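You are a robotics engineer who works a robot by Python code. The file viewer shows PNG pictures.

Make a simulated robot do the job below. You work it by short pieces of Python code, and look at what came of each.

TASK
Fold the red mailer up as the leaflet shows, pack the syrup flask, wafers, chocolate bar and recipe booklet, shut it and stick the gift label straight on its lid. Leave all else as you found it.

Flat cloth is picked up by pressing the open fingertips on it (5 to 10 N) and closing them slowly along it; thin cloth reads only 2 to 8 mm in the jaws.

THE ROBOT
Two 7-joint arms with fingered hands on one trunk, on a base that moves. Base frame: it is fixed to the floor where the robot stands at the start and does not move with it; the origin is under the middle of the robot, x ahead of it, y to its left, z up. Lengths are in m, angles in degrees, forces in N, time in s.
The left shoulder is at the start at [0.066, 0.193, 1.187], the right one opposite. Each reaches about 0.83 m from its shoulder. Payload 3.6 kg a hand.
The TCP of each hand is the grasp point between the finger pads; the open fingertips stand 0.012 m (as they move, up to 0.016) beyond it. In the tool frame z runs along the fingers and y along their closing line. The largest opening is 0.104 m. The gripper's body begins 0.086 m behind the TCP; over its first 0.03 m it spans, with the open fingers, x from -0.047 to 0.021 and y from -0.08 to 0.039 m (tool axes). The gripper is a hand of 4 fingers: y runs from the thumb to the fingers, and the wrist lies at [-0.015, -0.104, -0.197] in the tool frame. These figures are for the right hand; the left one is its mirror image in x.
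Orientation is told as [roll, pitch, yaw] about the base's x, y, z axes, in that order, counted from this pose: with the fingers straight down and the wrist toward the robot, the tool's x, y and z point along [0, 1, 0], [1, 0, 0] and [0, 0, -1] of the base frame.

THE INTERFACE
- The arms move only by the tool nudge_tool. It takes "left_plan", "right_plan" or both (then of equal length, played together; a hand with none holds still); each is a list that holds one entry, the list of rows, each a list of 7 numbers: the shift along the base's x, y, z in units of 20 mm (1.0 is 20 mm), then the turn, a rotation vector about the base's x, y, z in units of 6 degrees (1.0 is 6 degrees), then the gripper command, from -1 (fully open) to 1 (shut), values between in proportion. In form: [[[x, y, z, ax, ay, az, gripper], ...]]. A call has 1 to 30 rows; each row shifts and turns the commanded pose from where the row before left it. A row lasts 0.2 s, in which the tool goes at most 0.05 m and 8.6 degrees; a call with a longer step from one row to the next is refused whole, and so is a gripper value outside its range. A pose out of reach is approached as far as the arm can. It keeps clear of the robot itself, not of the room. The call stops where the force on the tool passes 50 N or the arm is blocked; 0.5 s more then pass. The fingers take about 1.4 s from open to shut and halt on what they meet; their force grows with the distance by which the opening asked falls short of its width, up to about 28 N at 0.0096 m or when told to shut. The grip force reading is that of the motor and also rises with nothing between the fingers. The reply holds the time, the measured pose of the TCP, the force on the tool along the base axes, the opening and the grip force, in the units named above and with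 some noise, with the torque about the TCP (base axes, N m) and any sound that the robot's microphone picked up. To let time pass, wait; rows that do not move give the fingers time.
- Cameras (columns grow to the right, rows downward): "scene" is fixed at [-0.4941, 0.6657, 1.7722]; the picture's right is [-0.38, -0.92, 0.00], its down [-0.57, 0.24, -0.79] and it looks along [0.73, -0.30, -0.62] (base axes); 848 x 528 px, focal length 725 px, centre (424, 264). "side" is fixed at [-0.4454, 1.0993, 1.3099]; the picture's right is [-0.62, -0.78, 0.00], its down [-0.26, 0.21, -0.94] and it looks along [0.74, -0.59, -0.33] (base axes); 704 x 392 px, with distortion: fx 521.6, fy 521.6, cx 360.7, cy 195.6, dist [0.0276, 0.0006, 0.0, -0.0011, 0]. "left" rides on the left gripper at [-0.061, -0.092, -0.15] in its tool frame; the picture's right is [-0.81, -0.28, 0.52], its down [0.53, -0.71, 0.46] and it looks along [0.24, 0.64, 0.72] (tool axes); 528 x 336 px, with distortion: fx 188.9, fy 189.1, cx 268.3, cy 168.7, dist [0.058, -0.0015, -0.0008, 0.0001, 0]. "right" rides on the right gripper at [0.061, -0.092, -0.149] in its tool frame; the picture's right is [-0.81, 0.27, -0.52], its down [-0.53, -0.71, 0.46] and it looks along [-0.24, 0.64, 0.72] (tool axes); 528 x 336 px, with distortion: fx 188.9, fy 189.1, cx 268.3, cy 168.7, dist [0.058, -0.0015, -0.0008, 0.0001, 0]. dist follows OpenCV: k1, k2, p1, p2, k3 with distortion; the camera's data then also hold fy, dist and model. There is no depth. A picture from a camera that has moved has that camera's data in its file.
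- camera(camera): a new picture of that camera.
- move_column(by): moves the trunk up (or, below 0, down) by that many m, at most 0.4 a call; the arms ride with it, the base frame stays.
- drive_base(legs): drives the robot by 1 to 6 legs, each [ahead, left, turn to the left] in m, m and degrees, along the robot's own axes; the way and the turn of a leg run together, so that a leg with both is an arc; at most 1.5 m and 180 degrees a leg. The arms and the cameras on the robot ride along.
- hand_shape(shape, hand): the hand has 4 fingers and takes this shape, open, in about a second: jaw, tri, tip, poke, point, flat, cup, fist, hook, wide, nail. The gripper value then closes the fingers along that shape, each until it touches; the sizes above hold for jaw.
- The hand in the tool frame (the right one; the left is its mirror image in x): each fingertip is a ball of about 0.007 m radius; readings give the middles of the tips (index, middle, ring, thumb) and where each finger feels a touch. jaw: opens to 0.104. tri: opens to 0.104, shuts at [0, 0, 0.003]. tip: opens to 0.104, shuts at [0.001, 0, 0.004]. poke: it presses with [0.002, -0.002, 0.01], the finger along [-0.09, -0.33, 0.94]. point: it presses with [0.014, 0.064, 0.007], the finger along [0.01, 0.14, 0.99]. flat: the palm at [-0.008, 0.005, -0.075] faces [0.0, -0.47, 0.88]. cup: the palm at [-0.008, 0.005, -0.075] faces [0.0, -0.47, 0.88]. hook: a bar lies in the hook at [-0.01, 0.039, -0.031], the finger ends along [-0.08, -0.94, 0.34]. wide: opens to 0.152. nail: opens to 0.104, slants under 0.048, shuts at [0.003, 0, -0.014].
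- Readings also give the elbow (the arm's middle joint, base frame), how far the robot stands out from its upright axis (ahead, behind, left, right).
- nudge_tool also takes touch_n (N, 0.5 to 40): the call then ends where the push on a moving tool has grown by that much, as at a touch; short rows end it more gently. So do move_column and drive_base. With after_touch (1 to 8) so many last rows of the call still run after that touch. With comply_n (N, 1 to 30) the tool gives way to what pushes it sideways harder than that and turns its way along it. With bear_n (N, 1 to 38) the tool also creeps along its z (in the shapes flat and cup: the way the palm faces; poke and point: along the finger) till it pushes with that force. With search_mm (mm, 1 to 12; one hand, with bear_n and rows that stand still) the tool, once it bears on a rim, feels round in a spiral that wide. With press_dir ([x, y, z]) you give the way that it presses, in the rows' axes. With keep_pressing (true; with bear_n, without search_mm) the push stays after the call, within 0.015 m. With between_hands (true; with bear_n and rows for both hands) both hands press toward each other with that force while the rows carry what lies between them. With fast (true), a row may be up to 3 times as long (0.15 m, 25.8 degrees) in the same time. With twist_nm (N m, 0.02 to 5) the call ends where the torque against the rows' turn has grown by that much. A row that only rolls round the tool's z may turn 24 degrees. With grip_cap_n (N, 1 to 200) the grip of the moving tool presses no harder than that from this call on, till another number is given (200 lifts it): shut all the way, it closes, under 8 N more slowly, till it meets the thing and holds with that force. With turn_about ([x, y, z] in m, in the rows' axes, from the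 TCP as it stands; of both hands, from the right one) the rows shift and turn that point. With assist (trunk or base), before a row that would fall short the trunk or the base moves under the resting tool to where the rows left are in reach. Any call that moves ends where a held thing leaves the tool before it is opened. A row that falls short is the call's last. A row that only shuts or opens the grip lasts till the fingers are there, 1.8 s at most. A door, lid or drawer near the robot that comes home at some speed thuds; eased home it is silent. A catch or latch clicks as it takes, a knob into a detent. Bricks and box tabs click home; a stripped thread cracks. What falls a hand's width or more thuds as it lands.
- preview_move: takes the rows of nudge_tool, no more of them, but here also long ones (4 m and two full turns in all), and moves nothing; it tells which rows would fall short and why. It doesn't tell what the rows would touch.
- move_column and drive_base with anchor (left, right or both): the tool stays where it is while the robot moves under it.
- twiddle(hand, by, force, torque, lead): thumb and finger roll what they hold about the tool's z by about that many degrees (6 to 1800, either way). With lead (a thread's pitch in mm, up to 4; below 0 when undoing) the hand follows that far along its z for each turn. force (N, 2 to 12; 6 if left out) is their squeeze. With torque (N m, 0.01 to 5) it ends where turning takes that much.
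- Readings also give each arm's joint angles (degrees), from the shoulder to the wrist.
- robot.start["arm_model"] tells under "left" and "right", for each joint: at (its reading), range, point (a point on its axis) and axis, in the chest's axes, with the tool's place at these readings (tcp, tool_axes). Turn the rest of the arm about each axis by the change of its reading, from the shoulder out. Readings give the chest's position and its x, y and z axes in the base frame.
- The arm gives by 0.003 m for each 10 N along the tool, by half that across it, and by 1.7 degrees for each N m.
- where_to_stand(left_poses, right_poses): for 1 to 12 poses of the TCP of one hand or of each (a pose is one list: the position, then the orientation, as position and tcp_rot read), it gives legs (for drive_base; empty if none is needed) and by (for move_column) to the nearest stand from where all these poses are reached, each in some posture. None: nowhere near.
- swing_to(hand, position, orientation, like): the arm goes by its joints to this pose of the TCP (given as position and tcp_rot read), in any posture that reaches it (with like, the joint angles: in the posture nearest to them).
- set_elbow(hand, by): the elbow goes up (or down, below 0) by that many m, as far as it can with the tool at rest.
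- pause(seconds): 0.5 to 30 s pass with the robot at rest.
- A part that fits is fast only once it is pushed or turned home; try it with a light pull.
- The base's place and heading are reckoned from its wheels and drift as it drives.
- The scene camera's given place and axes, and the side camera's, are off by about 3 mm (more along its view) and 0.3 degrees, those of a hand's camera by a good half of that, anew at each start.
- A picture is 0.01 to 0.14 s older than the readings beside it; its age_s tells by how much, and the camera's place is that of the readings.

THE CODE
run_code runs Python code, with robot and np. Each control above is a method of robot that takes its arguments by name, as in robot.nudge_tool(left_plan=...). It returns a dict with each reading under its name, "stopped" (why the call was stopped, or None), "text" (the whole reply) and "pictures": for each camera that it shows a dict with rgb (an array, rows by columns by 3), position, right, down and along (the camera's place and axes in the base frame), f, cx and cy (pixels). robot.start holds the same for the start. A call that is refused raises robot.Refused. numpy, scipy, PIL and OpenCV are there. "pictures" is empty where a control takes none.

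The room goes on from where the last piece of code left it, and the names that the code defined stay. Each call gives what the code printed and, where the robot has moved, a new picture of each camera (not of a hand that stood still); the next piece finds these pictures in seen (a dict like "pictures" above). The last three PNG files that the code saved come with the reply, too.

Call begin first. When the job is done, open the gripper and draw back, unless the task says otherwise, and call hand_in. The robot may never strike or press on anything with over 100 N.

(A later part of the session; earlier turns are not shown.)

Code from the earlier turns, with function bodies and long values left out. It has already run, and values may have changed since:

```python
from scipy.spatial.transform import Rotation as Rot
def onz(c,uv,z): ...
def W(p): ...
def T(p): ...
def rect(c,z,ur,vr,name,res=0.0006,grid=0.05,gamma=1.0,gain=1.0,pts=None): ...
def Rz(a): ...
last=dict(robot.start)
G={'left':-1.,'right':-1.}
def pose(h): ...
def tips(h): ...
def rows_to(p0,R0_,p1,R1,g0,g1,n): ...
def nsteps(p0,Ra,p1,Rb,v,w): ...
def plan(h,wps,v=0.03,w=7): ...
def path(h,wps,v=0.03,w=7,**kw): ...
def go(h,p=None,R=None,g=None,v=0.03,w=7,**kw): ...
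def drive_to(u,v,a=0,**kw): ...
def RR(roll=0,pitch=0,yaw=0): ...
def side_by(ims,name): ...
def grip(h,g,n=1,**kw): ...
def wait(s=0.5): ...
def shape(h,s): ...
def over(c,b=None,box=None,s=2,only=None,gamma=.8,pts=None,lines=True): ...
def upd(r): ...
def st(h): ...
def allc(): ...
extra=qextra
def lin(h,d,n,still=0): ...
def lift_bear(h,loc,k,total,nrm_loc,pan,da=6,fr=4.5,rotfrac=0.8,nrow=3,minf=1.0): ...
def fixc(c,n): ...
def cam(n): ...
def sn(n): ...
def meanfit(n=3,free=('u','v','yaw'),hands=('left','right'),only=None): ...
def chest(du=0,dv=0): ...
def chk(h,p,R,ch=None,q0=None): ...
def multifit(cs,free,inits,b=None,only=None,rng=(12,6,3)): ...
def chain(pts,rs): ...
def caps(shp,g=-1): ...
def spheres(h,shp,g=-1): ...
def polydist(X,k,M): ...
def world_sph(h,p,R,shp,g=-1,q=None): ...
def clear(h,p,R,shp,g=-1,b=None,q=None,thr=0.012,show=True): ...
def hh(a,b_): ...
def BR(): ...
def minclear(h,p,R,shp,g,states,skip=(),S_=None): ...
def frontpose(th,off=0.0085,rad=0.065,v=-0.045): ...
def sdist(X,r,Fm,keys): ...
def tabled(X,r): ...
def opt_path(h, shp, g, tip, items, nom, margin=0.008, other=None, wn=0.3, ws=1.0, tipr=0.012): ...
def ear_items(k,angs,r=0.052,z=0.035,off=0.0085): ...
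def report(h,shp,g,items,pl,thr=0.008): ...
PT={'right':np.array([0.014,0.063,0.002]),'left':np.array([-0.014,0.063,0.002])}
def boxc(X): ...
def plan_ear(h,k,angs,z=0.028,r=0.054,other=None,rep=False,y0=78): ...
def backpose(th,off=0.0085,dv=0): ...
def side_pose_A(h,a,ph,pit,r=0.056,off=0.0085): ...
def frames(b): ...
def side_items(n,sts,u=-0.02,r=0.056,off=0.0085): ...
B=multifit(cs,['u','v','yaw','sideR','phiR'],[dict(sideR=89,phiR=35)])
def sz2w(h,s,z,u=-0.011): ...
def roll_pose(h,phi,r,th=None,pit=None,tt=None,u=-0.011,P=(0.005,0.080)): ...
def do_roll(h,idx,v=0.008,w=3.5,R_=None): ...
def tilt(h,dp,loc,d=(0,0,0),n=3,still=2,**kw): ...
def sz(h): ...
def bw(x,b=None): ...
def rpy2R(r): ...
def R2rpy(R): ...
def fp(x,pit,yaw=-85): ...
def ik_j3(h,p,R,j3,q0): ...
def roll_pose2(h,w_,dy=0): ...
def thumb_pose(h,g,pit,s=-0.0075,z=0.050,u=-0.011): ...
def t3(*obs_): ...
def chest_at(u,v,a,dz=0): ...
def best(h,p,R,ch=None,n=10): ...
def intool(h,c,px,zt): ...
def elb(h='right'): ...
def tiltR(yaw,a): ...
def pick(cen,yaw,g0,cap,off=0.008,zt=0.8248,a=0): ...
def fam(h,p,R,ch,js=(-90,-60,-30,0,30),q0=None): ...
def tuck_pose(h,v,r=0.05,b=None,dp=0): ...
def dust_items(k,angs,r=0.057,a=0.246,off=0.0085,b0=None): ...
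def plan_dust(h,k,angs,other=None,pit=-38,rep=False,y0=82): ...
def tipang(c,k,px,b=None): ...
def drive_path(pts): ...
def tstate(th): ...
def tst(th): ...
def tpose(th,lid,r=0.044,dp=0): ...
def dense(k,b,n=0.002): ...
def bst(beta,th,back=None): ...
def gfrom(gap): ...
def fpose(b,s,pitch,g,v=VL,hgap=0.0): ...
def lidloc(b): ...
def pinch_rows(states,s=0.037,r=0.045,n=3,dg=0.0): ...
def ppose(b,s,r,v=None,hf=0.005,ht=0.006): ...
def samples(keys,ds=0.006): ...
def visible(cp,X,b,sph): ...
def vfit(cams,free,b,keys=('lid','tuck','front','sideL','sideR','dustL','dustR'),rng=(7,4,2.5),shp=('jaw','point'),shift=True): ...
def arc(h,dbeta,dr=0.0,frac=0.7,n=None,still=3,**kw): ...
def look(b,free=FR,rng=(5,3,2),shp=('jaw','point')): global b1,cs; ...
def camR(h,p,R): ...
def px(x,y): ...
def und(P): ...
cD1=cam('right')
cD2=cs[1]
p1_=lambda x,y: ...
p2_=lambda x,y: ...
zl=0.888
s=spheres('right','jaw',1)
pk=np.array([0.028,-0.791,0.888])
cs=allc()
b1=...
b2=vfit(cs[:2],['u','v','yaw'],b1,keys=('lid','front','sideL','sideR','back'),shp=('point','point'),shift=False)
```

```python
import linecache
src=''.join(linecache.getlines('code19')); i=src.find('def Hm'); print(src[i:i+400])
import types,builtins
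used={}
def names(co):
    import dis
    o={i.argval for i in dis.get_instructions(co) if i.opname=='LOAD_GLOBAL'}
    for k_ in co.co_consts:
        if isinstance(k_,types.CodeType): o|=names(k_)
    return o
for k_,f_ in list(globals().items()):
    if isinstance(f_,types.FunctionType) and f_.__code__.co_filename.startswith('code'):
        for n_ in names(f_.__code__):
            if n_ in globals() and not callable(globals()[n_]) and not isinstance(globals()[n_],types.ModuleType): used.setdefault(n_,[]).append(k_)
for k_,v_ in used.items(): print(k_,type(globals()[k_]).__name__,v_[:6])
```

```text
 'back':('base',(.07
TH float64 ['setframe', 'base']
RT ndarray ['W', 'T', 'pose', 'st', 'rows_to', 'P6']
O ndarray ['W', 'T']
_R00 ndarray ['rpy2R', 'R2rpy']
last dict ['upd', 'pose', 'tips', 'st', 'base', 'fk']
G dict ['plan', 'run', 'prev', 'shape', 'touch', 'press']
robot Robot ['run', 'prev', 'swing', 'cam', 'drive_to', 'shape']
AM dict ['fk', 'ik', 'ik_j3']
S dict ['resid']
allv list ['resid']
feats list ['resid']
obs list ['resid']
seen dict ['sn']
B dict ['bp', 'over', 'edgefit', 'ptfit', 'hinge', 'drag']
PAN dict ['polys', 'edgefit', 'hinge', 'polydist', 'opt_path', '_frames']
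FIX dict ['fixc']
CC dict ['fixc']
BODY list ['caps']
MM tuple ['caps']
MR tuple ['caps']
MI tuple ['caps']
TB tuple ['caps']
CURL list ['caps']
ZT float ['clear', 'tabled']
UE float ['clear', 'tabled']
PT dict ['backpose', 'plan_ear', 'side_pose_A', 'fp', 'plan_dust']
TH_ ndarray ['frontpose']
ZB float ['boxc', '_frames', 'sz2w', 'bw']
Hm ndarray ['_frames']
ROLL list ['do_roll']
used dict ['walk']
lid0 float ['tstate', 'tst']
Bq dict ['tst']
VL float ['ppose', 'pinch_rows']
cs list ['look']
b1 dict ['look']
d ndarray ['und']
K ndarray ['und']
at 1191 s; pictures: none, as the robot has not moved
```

```python
def Hm(p,ax,a):
    R=Rot.from_rotvec(np.array(ax,float)*np.radians(a)).as_matrix(); M=np.eye(4); M[:3,:3]=R; p=np.array([*p,0.]); M[:3,3]=p-R@p; return M
KB=('lid','front','sideL','sideR','back')
b1=vfit(cs,['u','v','yaw','back','lid','front'],B,keys=KB,shp=('point','point'),shift=False)
b2=vfit(cs[:2],['u','v','yaw','dz'],b1,keys=KB,shp=('point','point'),shift=False)
side_by([over(cs[0],b2,s=3,box=(260,20,460,230),only=['lid','front','sideL','sideR']),over(cs[1],b2,s=3.5,box=(90,0,270,170),only=['lid','front','sideL','sideR'])],'a.png')
B.update(b2); B['dz']=0
def turnposes(b,gap=0.002,yr=30,yl=-60,z=0.0655):
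    RRt=RR(0,12,yr); RLt=RR(0,12,yl)
    cr=bw([-0.0790-0.0085-gap,-0.095,z],b); cl=bw([0.0750+0.0085+gap,0.095,z],b)
    return (cl-RLt@PT['left'],RLt),(cr-RRt@PT['right'],RRt)
def bturn(f): return dict(B,u=B['u']+(-0.03-B['u'])*min(1,f*2),v=B['v']+(-0.19-B['v'])*f,yaw=B['yaw']+(97-B['yaw'])*f)
for f in [0,0.25,0.5,0.75,1]:
    b=bturn(f); (pl,Rl),(pr,Rr)=turnposes(b,yr=35+25*f,yl=-65+20*f); print(f,pl.round(3),pr.round(3))
    clear('left',pl,Rl,'point',b=b,thr=0.006); clear('right',pr,Rr,'point',b=b,thr=0.006); print('   hh',hh(world_sph('left',pl,Rl,'point'),world_sph('right',pr,Rr,'point'))[0])
    chk('left',pl,Rl,q0=np.array(last['left_joint angles'])); chk('right',pr,Rr,q0=np.array(last['right_joint angles']))
```

```text
vfit {'u': -0.069, 'v': -0.1559, 'yaw': -7.2, 'back': 90.5, 'lid': 90.4, 'front': 87.9} n [316, 271, 129, 357] med 0.44 [[-0.0, 0.0], [0.0, 0.0], [0.0, -0.0], [-0.0, -0.0]]
vfit {'u': -0.0693, 'v': -0.1556, 'yaw': -7.2, 'dz': 0.001} n [317, 265] med 0.25 [[-0.0, 0.0], [0.0, 0.0]]
0 [ 0.014 -0.011  0.882] [-0.212 -0.285  0.882]
     back:0@(-14,61,1) lid:1@(-13,57,-7) dustL:5@(-12,56,-12)
     front:4@(13,57,-7)
   hh 0.247
left [ 0.0143 -0.0107  0.8821] [  0.  12. -65.] err 0.000 [ 99.  21. -71.  51.  90. -75. -55.] marg 40 elb [-0.28  0.09  1.11]
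right [-0.2121 -0.2852  0.8821] [ 0. 12. 35.] err 0.094 [-50. 136.  53. 141.  52. -62.  88.] marg 3 elb [-0.16 -0.57  1.23]
0.25 [-0.018  0.013  0.882] [-0.14  -0.334  0.882]
     back:1@(-14,61,1) lid:2@(-13,57,-7)
     front:4@(14,61,1)
   hh 0.247
left [-0.0179  0.0133  0.8821] [ -0.  12. -60.] err 0.000 [ 97.  31. -72.  66.  90. -72. -46.] marg 42 elb [-0.32  0.13  1.1 ]
right [-0.1404 -0.3339  0.8821] [ 0. 12. 41.] err 0.000 [-38. 126.  38. 134.  52. -45.  68.] marg 9 elb [-0.2  -0.63  1.25]
0.5 [-0.06   0.013  0.882] [-0.057 -0.358  0.882]
     back:2@(-14,61,1) lid:3@(-13,57,-7)
     front:4@(14,61,1)
   hh 0.247
left [-0.0601  0.013   0.8821] [  0.  12. -55.] err 0.000 [ 95.  40. -73.  82.  87. -69. -33.] marg 45 elb [-0.36  0.17  1.1 ]
right [-0.0574 -0.3579  0.8821] [ 0. 12. 48.] err 0.000 [-37. 125.  38. 116.  75. -35.  34.] marg 21 elb [-0.2  -0.63  1.25]
0.75 [-0.121 -0.014  0.882] [ 0.006 -0.355  0.882]
     back:2@(-14,61,1) lid:4@(-13,57,-7)
     front:4@(14,61,1)
   hh 0.247
left [-0.1205 -0.0137  0.8821] [  0.  12. -50.] err 0.000 [ 92.  48. -74. 103.  80. -66. -15.] marg 41 elb [-0.4   0.19  1.1 ]
right [ 0.0057 -0.3546  0.8821] [ 0. 12. 54.] err 0.000 [-44. 130.  45.  99.  97. -34.   4.] marg 17 elb [-0.18 -0.6   1.24]
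1 [-0.168 -0.064  0.882] [ 0.057 -0.327  0.882]
     back:3@(-14,61,1) lid:4@(-13,57,-7)
     front:4@(14,61,1)
   hh 0.246
left [-0.1681 -0.0635  0.8821] [  0.  12. -45.] err 0.000 [ 91.  50. -77. 118.  70. -66.   6.] marg 26 elb [-0.4  0.2  1.1]
right [ 0.0567 -0.3273  0.8821] [ 0. 12. 60.] err 0.000 [-53. 137.  55.  81. 111. -40. -16.] marg 9 elb [-0.16 -0.56  1.22]
at 1191 s; pictures: a.png
```

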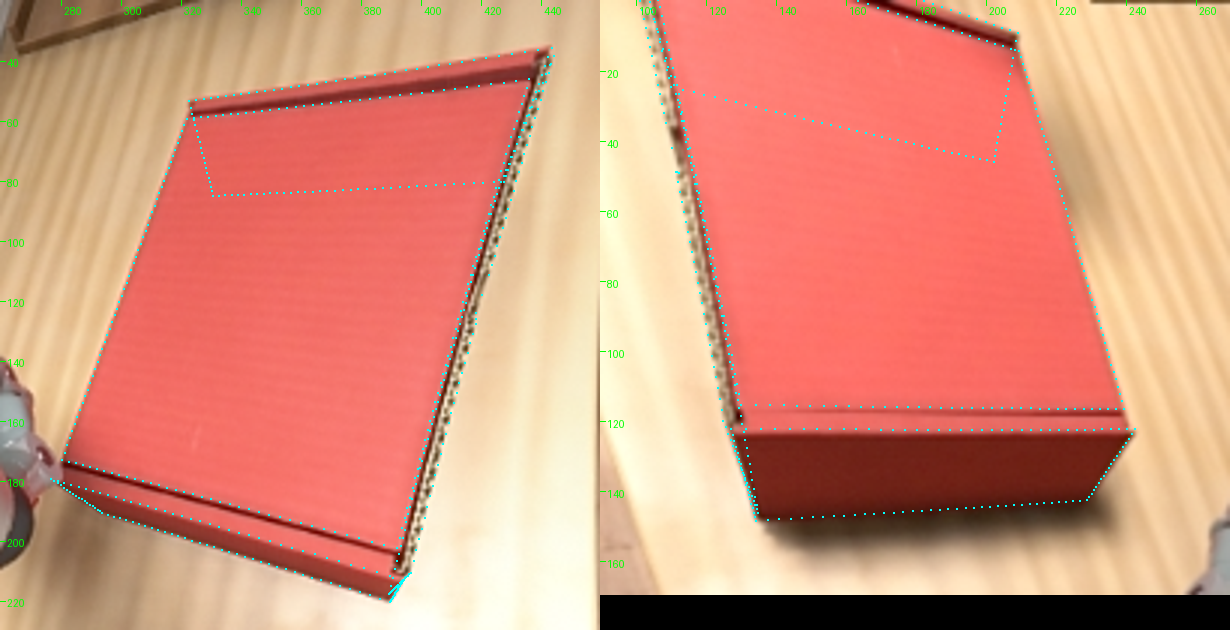

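```python
for stand in [(-0.64,-0.2,0),(-0.64,-0.22,8)]:
  ch=chest_at(*stand); print(stand); ql=np.array(last['left_joint angles']); qr=np.array([0,90,0,110,70,-30,20.])
  for f in [0,0.5,1]:
    b=bturn(f); (pl,Rl),(pr,Rr)=turnposes(b,yr=45+10*f,yl=-55+10*f)
    ql=chk('left',pl,Rl,ch=ch,q0=ql); qr=chk('right',pr,Rr,ch=ch,q0=qr)
```

```text
(-0.64, -0.2, 0)
left [ 0.0038 -0.0139  0.8821] [  0.  12. -55.] err 0.000 [ 97.  29. -67.  52.  84. -70. -38.] marg 44 elb [-0.3   0.12  1.11]
right [-0.2034 -0.2918  0.8821] [-0. 12. 45.] err 0.000 [ 86.  46. -71. 120.  59. -73.  25.] marg 24 elb [-0.37 -0.6   1.08]
left [-0.0651  0.0107  0.8821] [  0.  12. -50.] err 0.000 [ 93.  46. -69.  81.  82. -67. -20.] marg 48 elb [-0.35  0.19  1.1 ]
right [-0.055  -0.3592  0.8821] [ 0. 12. 50.] err 0.000 [ 95.  39. -72.  79.  78. -67. -13.] marg 48 elb [-0.33 -0.57  1.1 ]
left [-0.1681 -0.0635  0.8821] [  0.  12. -45.] err 0.000 [ 91.  53. -75. 112.  68. -66.  14.] marg 31 elb [-0.38  0.22  1.1 ]
right [ 0.0516 -0.3254  0.8821] [-0. 12. 55.] err 0.025 [105.   4. -63.  12.  82. -67. -53.] marg 9 elb [-0.26 -0.39  1.14]
(-0.64, -0.22, 8)
left [ 0.0038 -0.0139  0.8821] [  0.  12. -55.] err 0.000 [101.  13. -65.  33.  83. -72. -50.] marg 30 elb [-0.31  0.06  1.12]
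right [-0.2034 -0.2918  0.8821] [-0. 12. 45.] err 0.000 [ 83.  54. -70. 125.  57. -73.  31.] marg 18 elb [-0.34 -0.62  1.08]
left [-0.0651  0.0107  0.8821] [  0.  12. -50.] err 0.000 [ 96.  35. -71.  71.  83. -68. -27.] marg 46 elb [-0.37  0.16  1.1 ]
right [-0.055  -0.3592  0.8821] [ 0. 12. 50.] err 0.000 [ 92.  49. -70.  88.  77. -65.  -7.] marg 49 elb [-0.31 -0.59  1.1 ]
left [-0.1681 -0.0635  0.8821] [  0.  12. -45.] err 0.000 [ 93.  44. -77. 106.  70. -66.   7.] marg 38 elb [-0.4  0.2  1.1]
right [ 0.0516 -0.3254  0.8821] [-0. 12. 55.] err 0.000 [ 99.  24. -64.  41.  80. -69. -36.] marg 38 elb [-0.25 -0.47  1.11]
at 1191 s; pictures: none, as the robot has not moved
```

```python
drive_to(-0.63,-0.23,8)
r=upd(robot.set_elbow(hand='right',by=-0.27)); extra(r); st('right'); elb('right')
def run2(wl,wr,v=0.02,w=6,still=2,**kw):
    rl,rr=[],[]; (pl,Rl),(pr,Rr)=pose('left'),pose('right')
    for a,b_ in zip(wl,wr):
        n=max(nsteps(pl,Rl,a[0],a[1],v,w),nsteps(pr,Rr,b_[0],b_[1],v,w))
        rl+=rows_to(pl,Rl,a[0],a[1],G['left'],G['left'],n); rr+=rows_to(pr,Rr,b_[0],b_[1],G['right'],G['right'],n); pl,Rl=a[:2]; pr,Rr=b_[:2]
    rl+=[[0,0,0,0,0,0,G['left']]]*still; rr+=[[0,0,0,0,0,0,G['right']]]*still
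    for i in range(0,len(rl),30):
        r=upd(robot.nudge_tool(left_plan=[rl[i:i+30]],right_plan=[rr[i:i+30]],**kw)); extra(r)
        if r['stopped']: break
    st('left'); st('right'); return r
(pl,Rl),(pr,Rr)=turnposes(B,gap=0.012,yr=45,yl=-55)
r=run2([(pl+[0,0,0.06],Rl)],[(pr+[0,0,0.06],Rr)])
cs=allc(); b2=vfit(cs[:2],['u','v','yaw'],B,keys=KB,shp=('point','point'),shift=False,rng=(10,5,3,2))
side_by([over(cs[0],b2,s=1.8,only=['lid','front','sideL','sideR']),over(cs[1],b2,s=1.8,only=['lid','front','sideL','sideR'])],'a.png')
```

```text
(array([-0.6295, -0.2339]), np.float64(8.046639739531813))
  >> right hand out of reach, approached as far as the arm can: row 1
R [-0.1754 -0.4408  0.9832] [-0.2  9.5 32.5] F [0.3 0.1 1. ] w 0.096 gf 0.1 t  j [-47  99  74 128  81 -63  24]
   elbow [-0.42  -0.702  1.202] [0.643, 0.26, 0.432, 0.564]
L [ 0.0108 -0.0151  0.9362] [ -0.5  12.2 -55.2] F [ 0.1  0.3 -0.1] w 0.0962 gf 0.0 t  j [108  17 -75  38  93 -74 -46]
R [-0.2152 -0.2904  0.9385] [ 0.1 12.3 45.1] F [ 0.1  0.2 -0.1] w 0.096 gf 0.2 t  j [-48 128  65 131  70 -56  48]
vfit {'u': -0.0697, 'v': -0.1545, 'yaw': -7.3} n [290, 185] med 0.42 [[-0.0, -0.0], [-0.0, 0.0]]
at 1198 s; pictures: scene, right, left, side, a.png
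```

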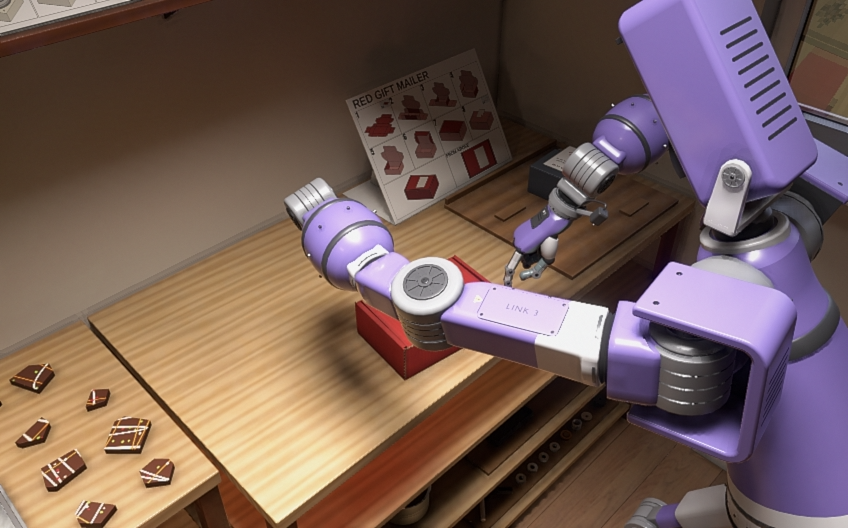

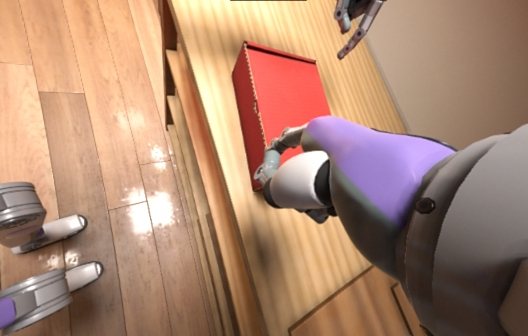

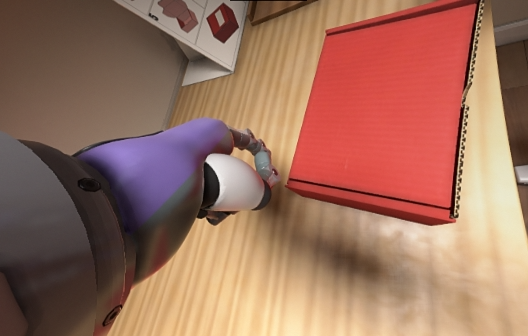

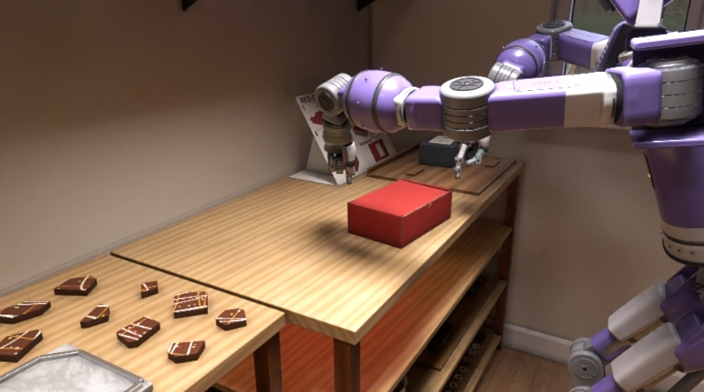

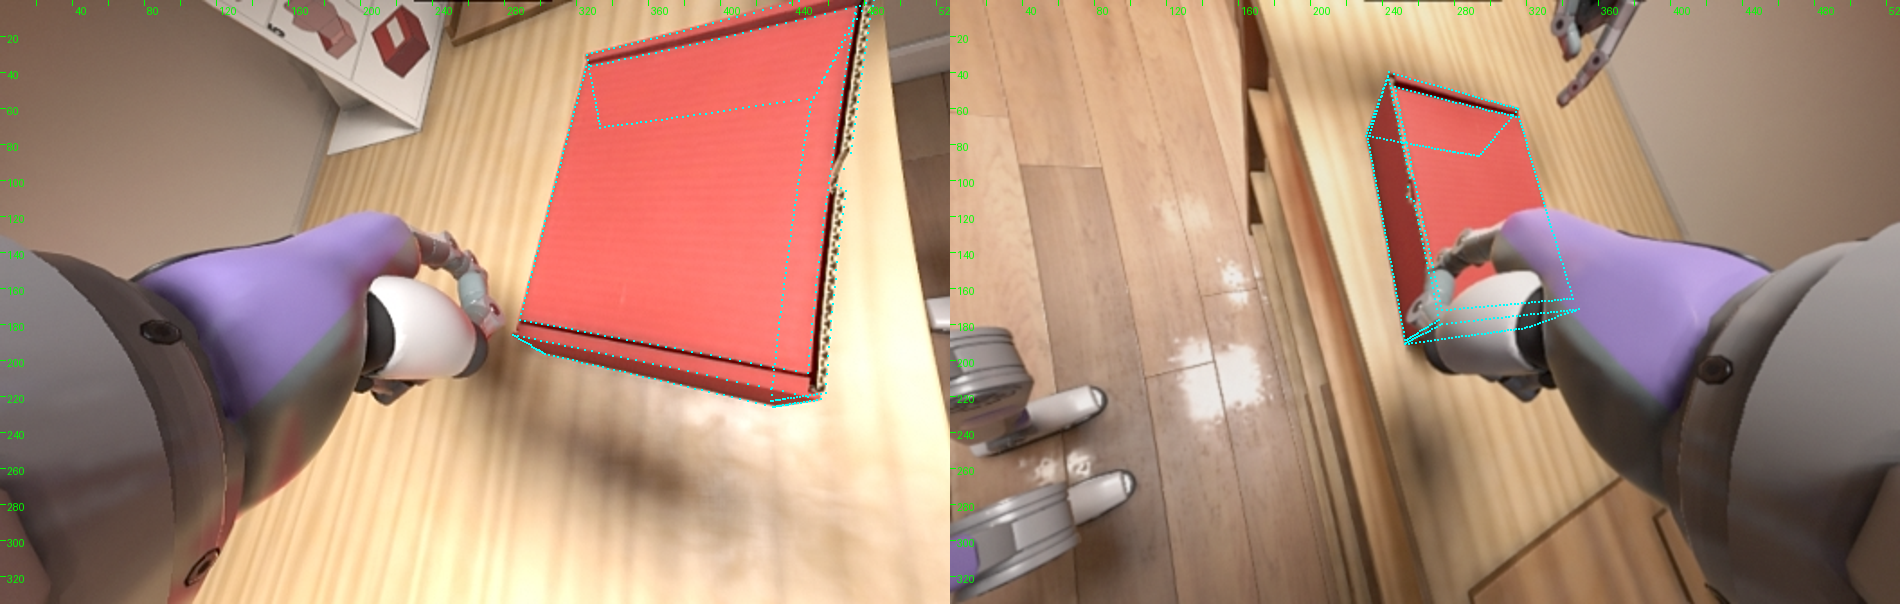

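```python
B.update(b2); B0=dict(B)
def bturn(f): return dict(B0,u=B0['u']+(-0.03-B0['u'])*min(1,f*2),v=B0['v']+(-0.19-B0['v'])*f,yaw=B0['yaw']+(97-B0['yaw'])*f)
fs=np.linspace(0,1,21); TP=[turnposes(bturn(f),gap=0.002,yr=45+10*f,yl=-55+10*f) for f in fs]
(pl,Rl),(pr,Rr)=turnposes(B,gap=0.012,yr=45,yl=-55)
wl=[(pl,Rl)]+[t[0] for t in TP]; wr=[(pr,Rr)]+[t[1] for t in TP]
t=robot.preview_move(left_plan=[plan('left',wl,v=1,w=90)],right_plan=[plan('right',wr,v=1,w=90)])['text']; print(t)
if 'every row' in t:
    r=run2(wl[:1],wr[:1],v=0.012)
    r=run2(wl[1:12],wr[1:12],v=0.007,touch_n=8)
    cs=allc(); b2=vfit(cs[:2],['u','v','yaw'],bturn(0.49),keys=KB,shp=('point','point'),shift=False,rng=(14,10,5,3,2)); print(bturn(0.5)['u'],bturn(0.5)['v'],bturn(0.5)['yaw'])
    side_by([over(cs[0],b2,s=1.8,only=['lid','front','sideL','sideR']),over(cs[1],b2,s=1.8,only=['lid','front','sideL','sideR'])],'a.png')
```

```text
right hand would fall short: row 20, 21, 22 (row 20: joint 1, 2 at its end (1 is at the shoulder); short by 0.004 m and 0.0 degrees; another posture of the arm reaches the last pose; with assist the robot looks for a place from which the rows are in reach)
left fingertips at the last pose, as now bent (base frame): [[0.369, 0.271, 0.869], [0.328, 0.315, 0.939], [0.332, 0.329, 0.945], [0.345, 0.277, 0.902]]
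right fingertips at the last pose, as now bent (base frame): [[0.62, 0.209, 0.869], [0.631, 0.149, 0.939], [0.646, 0.145, 0.945], [0.611, 0.186, 0.902]]
at 1198 s; pictures: scene, side
```

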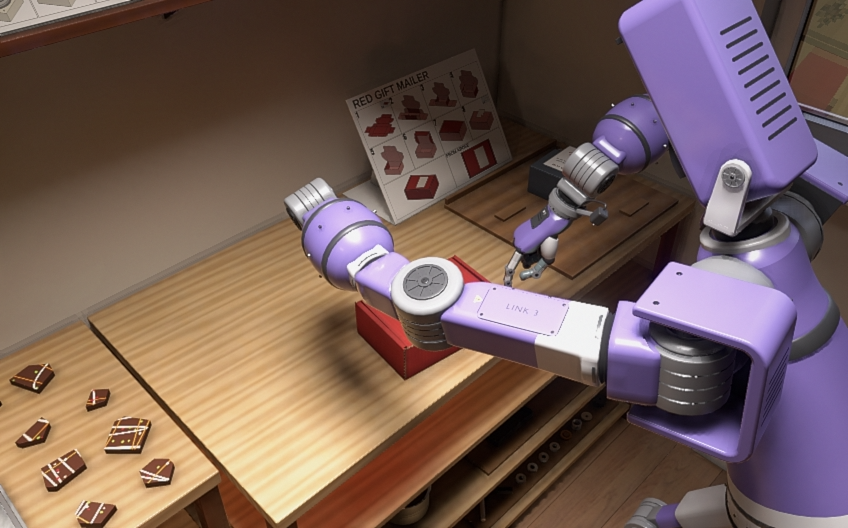

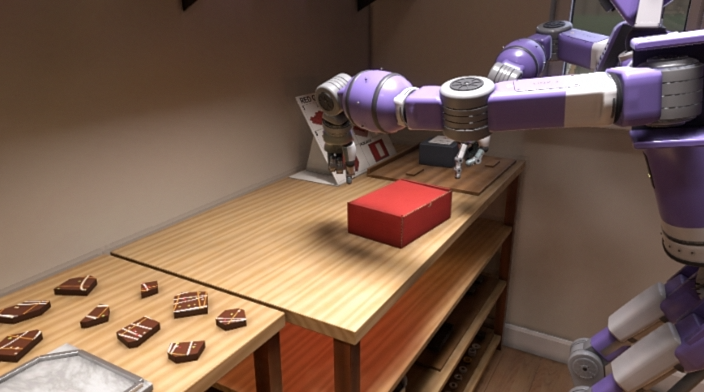

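```python
TP=[turnposes(bturn(f),gap=0.002,yr=45-12*f,yl=-55+10*f) for f in fs]
wl=[(pl,Rl)]+[t[0] for t in TP]; wr=[(pr,Rr)]+[t[1] for t in TP]
clear('right',*wr[-1],'point',b=bturn(1),thr=0.008)
t=robot.preview_move(left_plan=[plan('left',wl,v=1,w=90)],right_plan=[plan('right',wr,v=1,w=90)])['text']; print(t)
if 'every row' in t:
    r=run2(wl[:1],wr[:1],v=0.012)
    r=run2(wl[1:12],wr[1:12],v=0.007,touch_n=8)
    cs=allc(); b2=vfit(cs[:2],['u','v','yaw'],bturn(0.49),keys=KB,shp=('point','point'),shift=False,rng=(14,10,5,3,2)); print(bturn(0.5)['u'],bturn(0.5)['v'],bturn(0.5)['yaw'])
    side_by([over(cs[0],b2,s=1.8,only=['lid','front','sideL','sideR']),over(cs[1],b2,s=1.8,only=['lid','front','sideL','sideR'])],'a.png')
```

```text
front:3@(14,61,1)
right hand would fall short: row 22 (row 22: joint 1, 2 at its end (1 is at the shoulder); short by 0.005 m and 0.0 degrees; another posture of the arm reaches the last pose; with assist the robot looks for a place from which the rows are in reach)
left fingertips at the last pose, as now bent (base frame): [[0.369, 0.271, 0.869], [0.328, 0.315, 0.939], [0.332, 0.329, 0.945], [0.345, 0.277, 0.902]]
right fingertips at the last pose, as now bent (base frame): [[0.62, 0.209, 0.869], [0.608, 0.15, 0.939], [0.619, 0.14, 0.945], [0.603, 0.191, 0.902]]
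at 1198 s; pictures: scene, side
```

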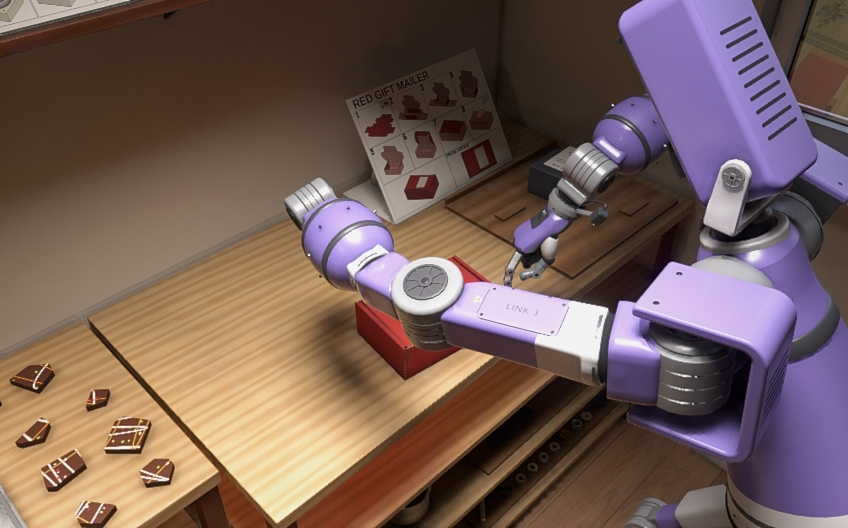

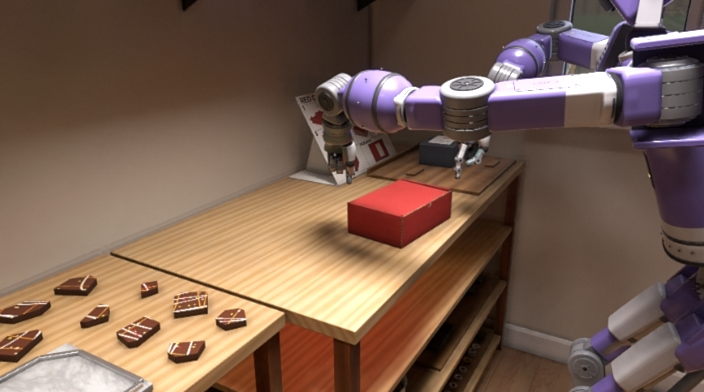

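```python
r=run2(wl[:1],wr[:1],v=0.012)
r=run2(wl[1:12],wr[1:12],v=0.007,touch_n=8)
cs=allc(); b2=vfit(cs[:2],['u','v','yaw'],bturn(0.49),keys=KB,shp=('point','point'),shift=False,rng=(14,10,5,3,2)); print(bturn(0.5)['u'],bturn(0.5)['v'],bturn(0.5)['yaw'])
side_by([over(cs[0],b2,s=1.8,only=['lid','front','sideL','sideR']),over(cs[1],b2,s=1.8,only=['lid','front','sideL','sideR'])],'a.png')
```

```text
L [ 0.0149 -0.0147  0.8832] [  0.1  12.2 -55.1] F [ 0.   0.1 -0.1] w 0.0962 gf 0.0 t  j [104  14 -74  31  92 -70 -51]
R [-0.2138 -0.29    0.8827] [ 0.2 12.2 45.1] F [ 0.2  0.1 -0.2] w 0.096 gf 0.1 t  j [-52 131  57 129  60 -50  54]
L [-0.0663  0.0129  0.8798] [  0.3  12.2 -49.8] F [ 0.4  0.4 -0.1] w 0.096 gf 0.1 t [[-0.0205, 0.0617, -0.0058], None, None, None] j [100  38 -78  74  87 -65 -26]
R [-0.0649 -0.3516  0.8799] [-0.2 11.8 38.9] F [-0.9 -0.4  0.1] w 0.0961 gf 0.1 t [[0.0137, 0.068, -0.0116], None, None, None] j [-51 133  55  97  86 -40  21]
vfit {'u': -0.0387, 'v': -0.1624, 'yaw': 43.5} n [244, 187] med 0.42 [[-0.0, 0.0], [0.0, 0.0]]
-0.03 -0.1722658358122115 44.855269591802866
at 1207 s; pictures: scene, right, left, side, a.png
```

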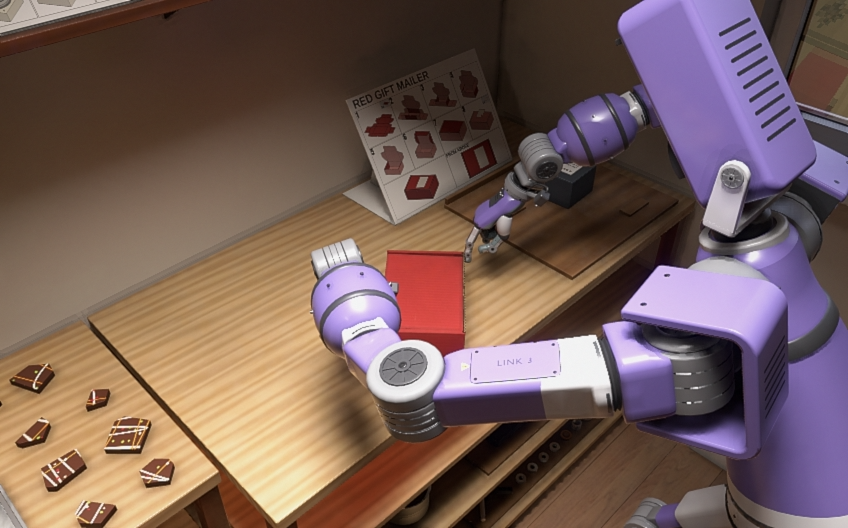

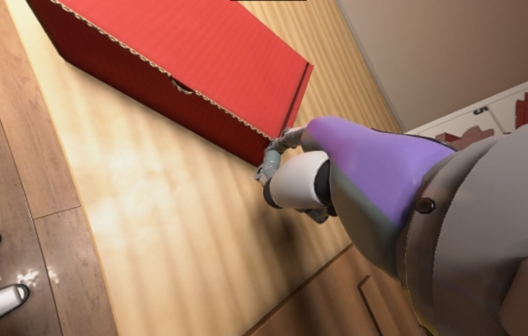

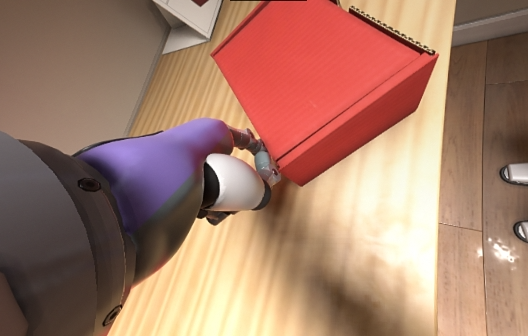

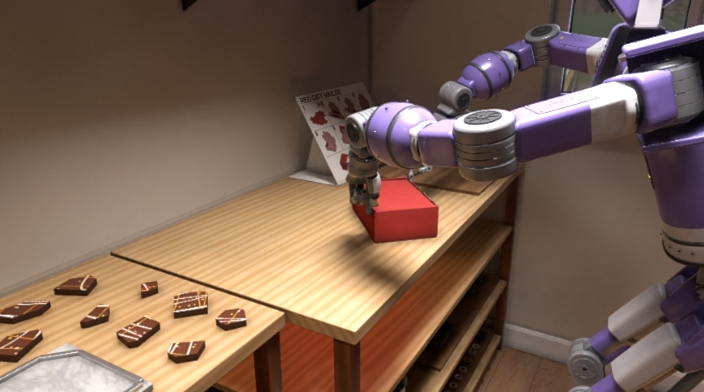

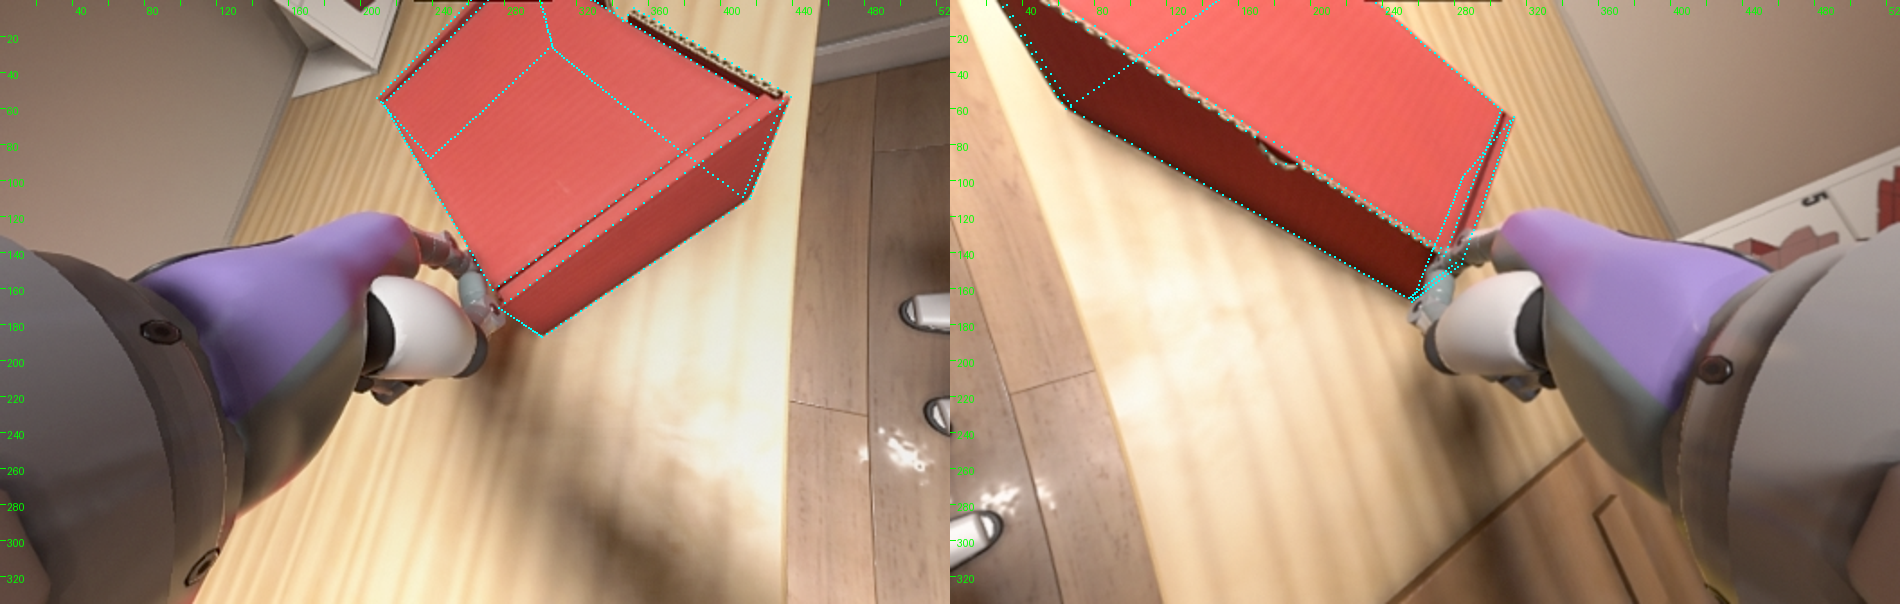

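```python
B.update(b2); B0=dict(B)
for h in ['left','right']: print(h,(Rz(-B['yaw'])@(tips(h)[0]-bw([0,0,0]))).round(4))
def turnposes(b,gap=0.002,yr=30,yl=-60,z=0.0655,vv=0.088):
    RRt=RR(0,12,yr); RLt=RR(0,12,yl)
    cr=bw([-0.0790-0.0085-gap,-vv,z],b); cl=bw([0.0750+0.0085+gap,vv,z],b)
    return (cl-RLt@PT['left'],RLt),(cr-RRt@PT['right'],RRt)
def bturn(f): return dict(B0,yaw=B0['yaw']+(98-B0['yaw'])*f)
fs=np.linspace(0,1,12); TP=[turnposes(B0,gap=0.006,yr=39,yl=-50)]+[turnposes(bturn(f),gap=0.002,yr=39-6*f,yl=-50+5*f) for f in fs]
wl=[t[0] for t in TP]; wr=[t[1] for t in TP]
t=robot.preview_move(left_plan=[plan('left',wl,v=1,w=90)],right_plan=[plan('right',wr,v=1,w=90)])['text']; print(t)
e_=Rz(B['yaw'])@np.array([0.004,0,0]); r=run2([(pose('left')[0]+e_,pose('left')[1])],[(pose('right')[0]-e_,pose('right')[1])],still=0)
r=run2(wl,wr,v=0.007,touch_n=8)
cs=allc(); b2=vfit(cs[:2],['u','v','yaw'],bturn(0.97),keys=KB,shp=('point','point'),shift=False,rng=(14,10,5,3,2))
side_by([over(cs[0],b2,s=1.8,only=['lid','front','sideL','sideR']),over(cs[1],b2,s=1.8,only=['lid','front','sideL','sideR'])],'a.png')
```

```text
left [0.0832 0.0858 0.0652]
right [-0.0862 -0.1098  0.0653]
right hand would fall short: row 13 (row 13: joint 1, 2 at its end (1 is at the shoulder); short by 0.011 m and 1.0 degrees; another posture of the arm reaches the last pose; with assist the robot looks for a place from which the rows are in reach)
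left fingertips at the last pose, as now bent (base frame): [[0.358, 0.293, 0.87], [0.315, 0.338, 0.94], [0.319, 0.353, 0.946], [0.332, 0.3, 0.903]]
right fingertips at the last pose, as now bent (base frame): [[0.596, 0.231, 0.871], [0.583, 0.171, 0.941], [0.595, 0.162, 0.946], [0.578, 0.212, 0.904]]
L [-0.0625  0.0144  0.8811] [  0.1  12.2 -49.9] F [-0.2  0.8  0.5] w 0.096 gf 0.1 t  j [100  38 -78  73  88 -65 -27]
R [-0.0669 -0.3542  0.8814] [-0.2 11.7 38.8] F [ 0.3 -0.1  0. ] w 0.0 gf 0.1 t  j [-51 132  55  98  86 -40  22]
  >> right hand out of reach, approached as far as the arm can: row 26 (row 26: joint 1, 2 at its end (1 is at the shoulder); short by 0.005 m and 0.0 degrees)
L [-0.1669 -0.0326  0.8822] [  0.3  11.7 -45.1] F [-1.1  1.4  0.5] w 0.096 gf 0.0 t [[-0.0185, 0.068, -0.0025], None, None, None] j [ 96  51 -81 107  74 -62   3]
R [ 0.0105 -0.2926  0.8825] [-0.  12.1 33.5] F [ 0.1 -0.9  0.2] w 0.0 gf 0.0 t [[0.0193, 0.0708, -0.0046], None, None, None] j [-67 147  77  72  85 -51  17]
vfit {'u': -0.0386, 'v': -0.1643, 'yaw': 93.3} n [228, 181] med 0.59 [[0.0, 0.0], [0.0, -0.0]]
at 1214 s; pictures: scene, right, left, side, a.png
```

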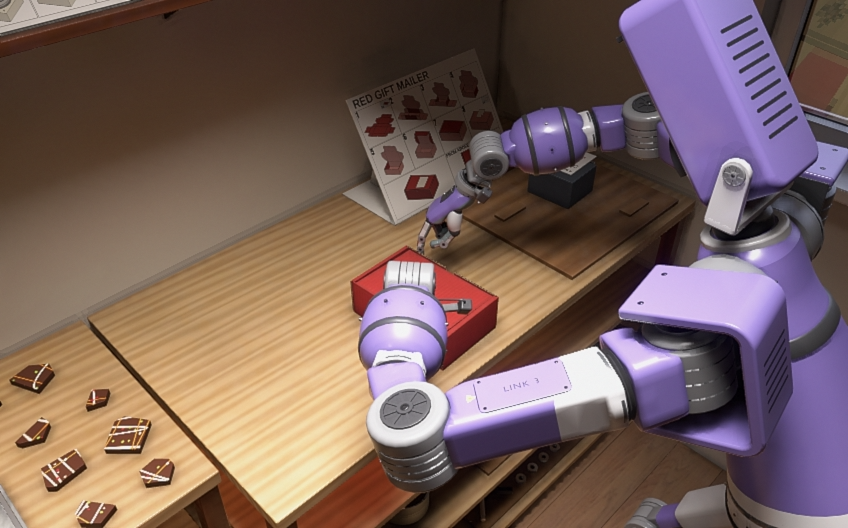

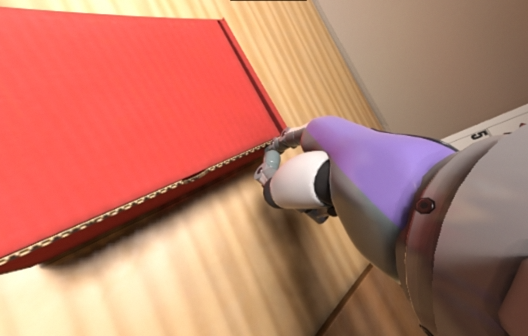

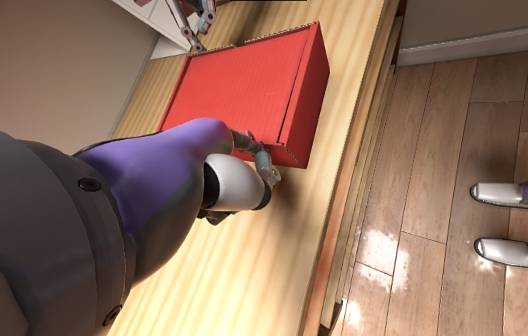

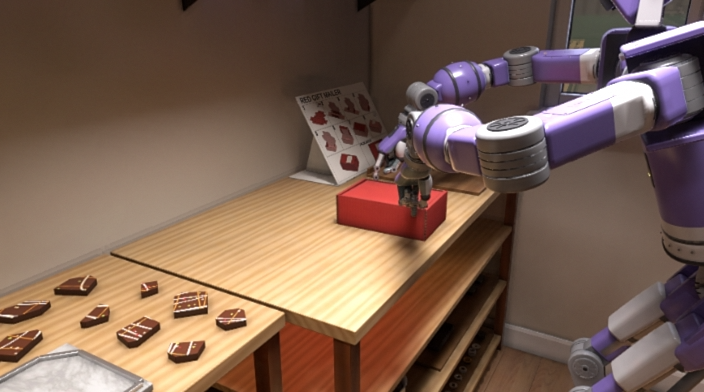

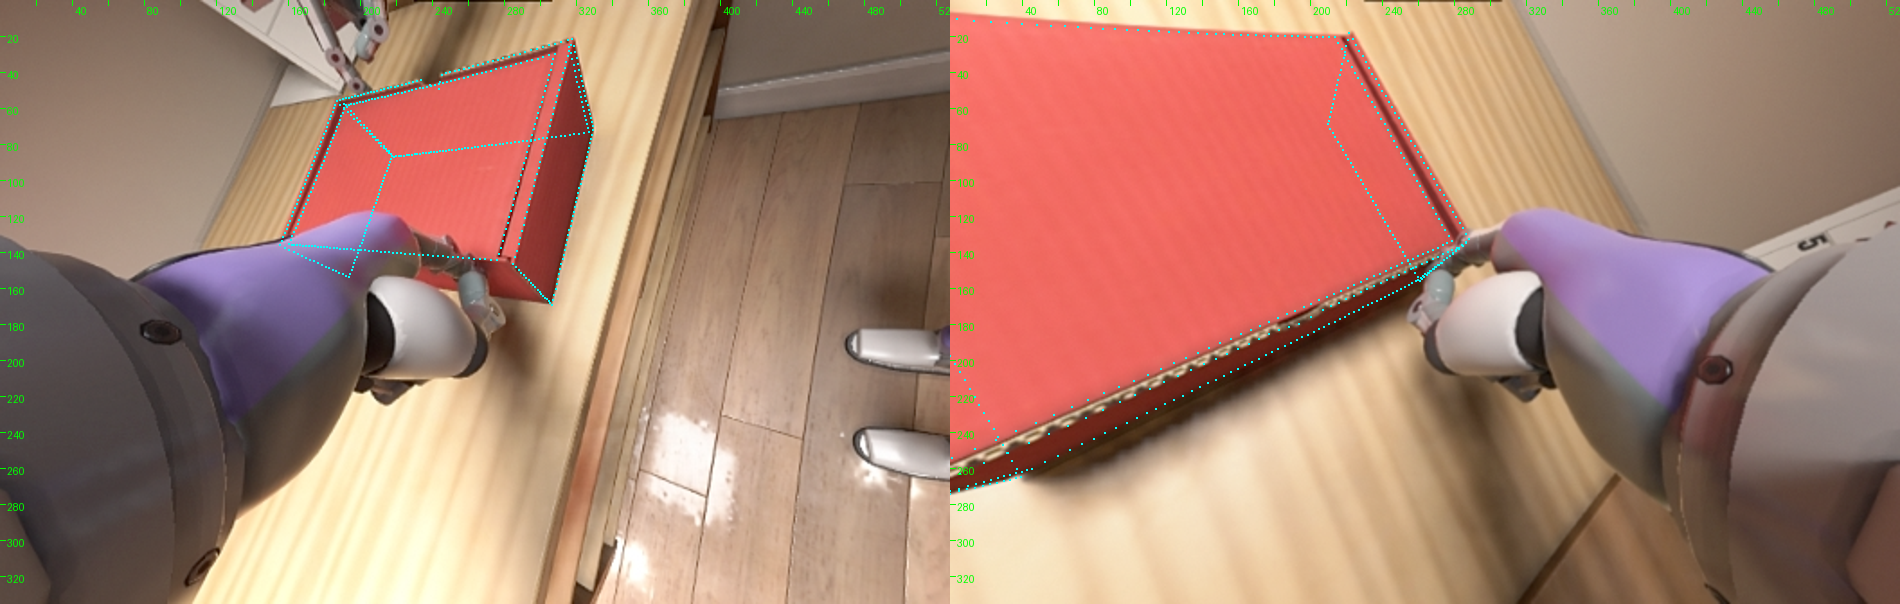

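```python
B.update(b2)
e_=Rz(B['yaw'])@np.array([0.012,0,0]); (pl,Rl),(pr,Rr)=pose('left'),pose('right')
r=run2([(pl+e_,Rl),(pl+e_+[0,0,0.06],Rl),(np.array([-0.10,0.03,1.02]),RR(0,0,-45))],[(pr-e_+[-0.01,0,0],Rr),(pr-e_+[-0.02,-0.01,0.06],Rr),(np.array([-0.08,-0.45,1.0]),RR(0,-25,15))],v=0.02)
for s_ in ['tip','tri']:
    shape('right',s_); grip('right',0.5,1); print(last['right_fingertips']); grip('right',1,1,grip_cap_n=8); wait(0.5); print(last['right_fingertips'],last['right_grip_width'],last['right_gripper_force'])
    over(cam('right'),lines=False,s=3,box=(220,100,400,260),gamma=.6).save(s_+'.png')
    grip('right',0,1)
```

```text
L [-0.0992  0.0309  1.0205] [ -0.5   0.3 -45.4] F [-0.2  0.1  0. ] w 0.096 gf 0.0 t  j [105  54 -70  93  95 -66 -17]
R [-0.0806 -0.4502  1.0004] [  0.1 -25.2  14.7] F [-0.6 -0.1  0.3] w 0.0 gf 0.0 t  j [-53  94  66 130  24 -39  71]
tip [[0.0005, 0.0595, 0.0022], [-0.0089, -0.0043, -0.0468], [-0.0246, -0.0065, -0.0553], [0.0003, -0.0587, 0.0018]] 0.0989
R [-0.0804 -0.4499  1.0004] [  0.1 -25.2  14.7] F [-0.  -0.1  0. ] w 0.0223 gf 0.1 t  j [-53  94  66 130  24 -39  71]
[[0.0006, 0.0189, 0.0029], [-0.0089, -0.0043, -0.0468], [-0.0246, -0.0065, -0.0553], [-0.0001, -0.0194, 0.0032]]
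R [-0.0804 -0.4499  1.0004] [  0.1 -25.2  14.7] F [ 0.   0.1 -0.2] w 0.0 gf 8.2 t  j [-53  94  66 130  24 -39  71]
[[0.002, 0.0058, 0.0043], [-0.0088, -0.0022, -0.0529], [-0.0256, -0.0066, -0.0614], [-0.0003, -0.0039, 0.0032]] 0.0 8.3
R [-0.0804 -0.4499  1.0004] [  0.1 -25.2  14.7] F [-0.  -0.2 -0.1] w 0.0511 gf 0.1 t  j [-53  94  66 130  24 -39  71]
tri [[0.0076, 0.0581, 0.003], [-0.009, 0.0585, 0.0041], [-0.0246, -0.0064, -0.0546], [0.0008, -0.0587, 0.0018]] 0.1034
R [-0.0804 -0.4499  1.0004] [  0.1 -25.2  14.7] F [-0.3 -0.1  0. ] w 0.025 gf 0.0 t  j [-53  94  66 130  24 -39  71]
[[0.0091, 0.0185, 0.0031], [-0.0095, 0.0196, 0.004], [-0.0246, -0.0064, -0.0546], [0.0001, -0.0208, 0.0033]]
R [-0.0804 -0.4499  1.0004] [  0.1 -25.2  14.7] F [ 0.2 -0.1 -0.1] w 0.0002 gf 7.7 t  j [-53  94  66 130  24 -39  71]
[[0.0083, 0.004, 0.0037], [-0.0087, 0.005, 0.0037], [-0.025, -0.0053, -0.0629], [-0.0006, -0.0031, 0.003]] 0.0002 8.2
R [-0.0804 -0.4499  1.0004] [  0.1 -25.2  14.7] F [ 0.1 -0.   0.2] w 0.0512 gf 0.0 t  j [-53  94  66 130  24 -39  71]
at 1232 s; pictures: scene, right, left, side, tip.png, tri.png
```

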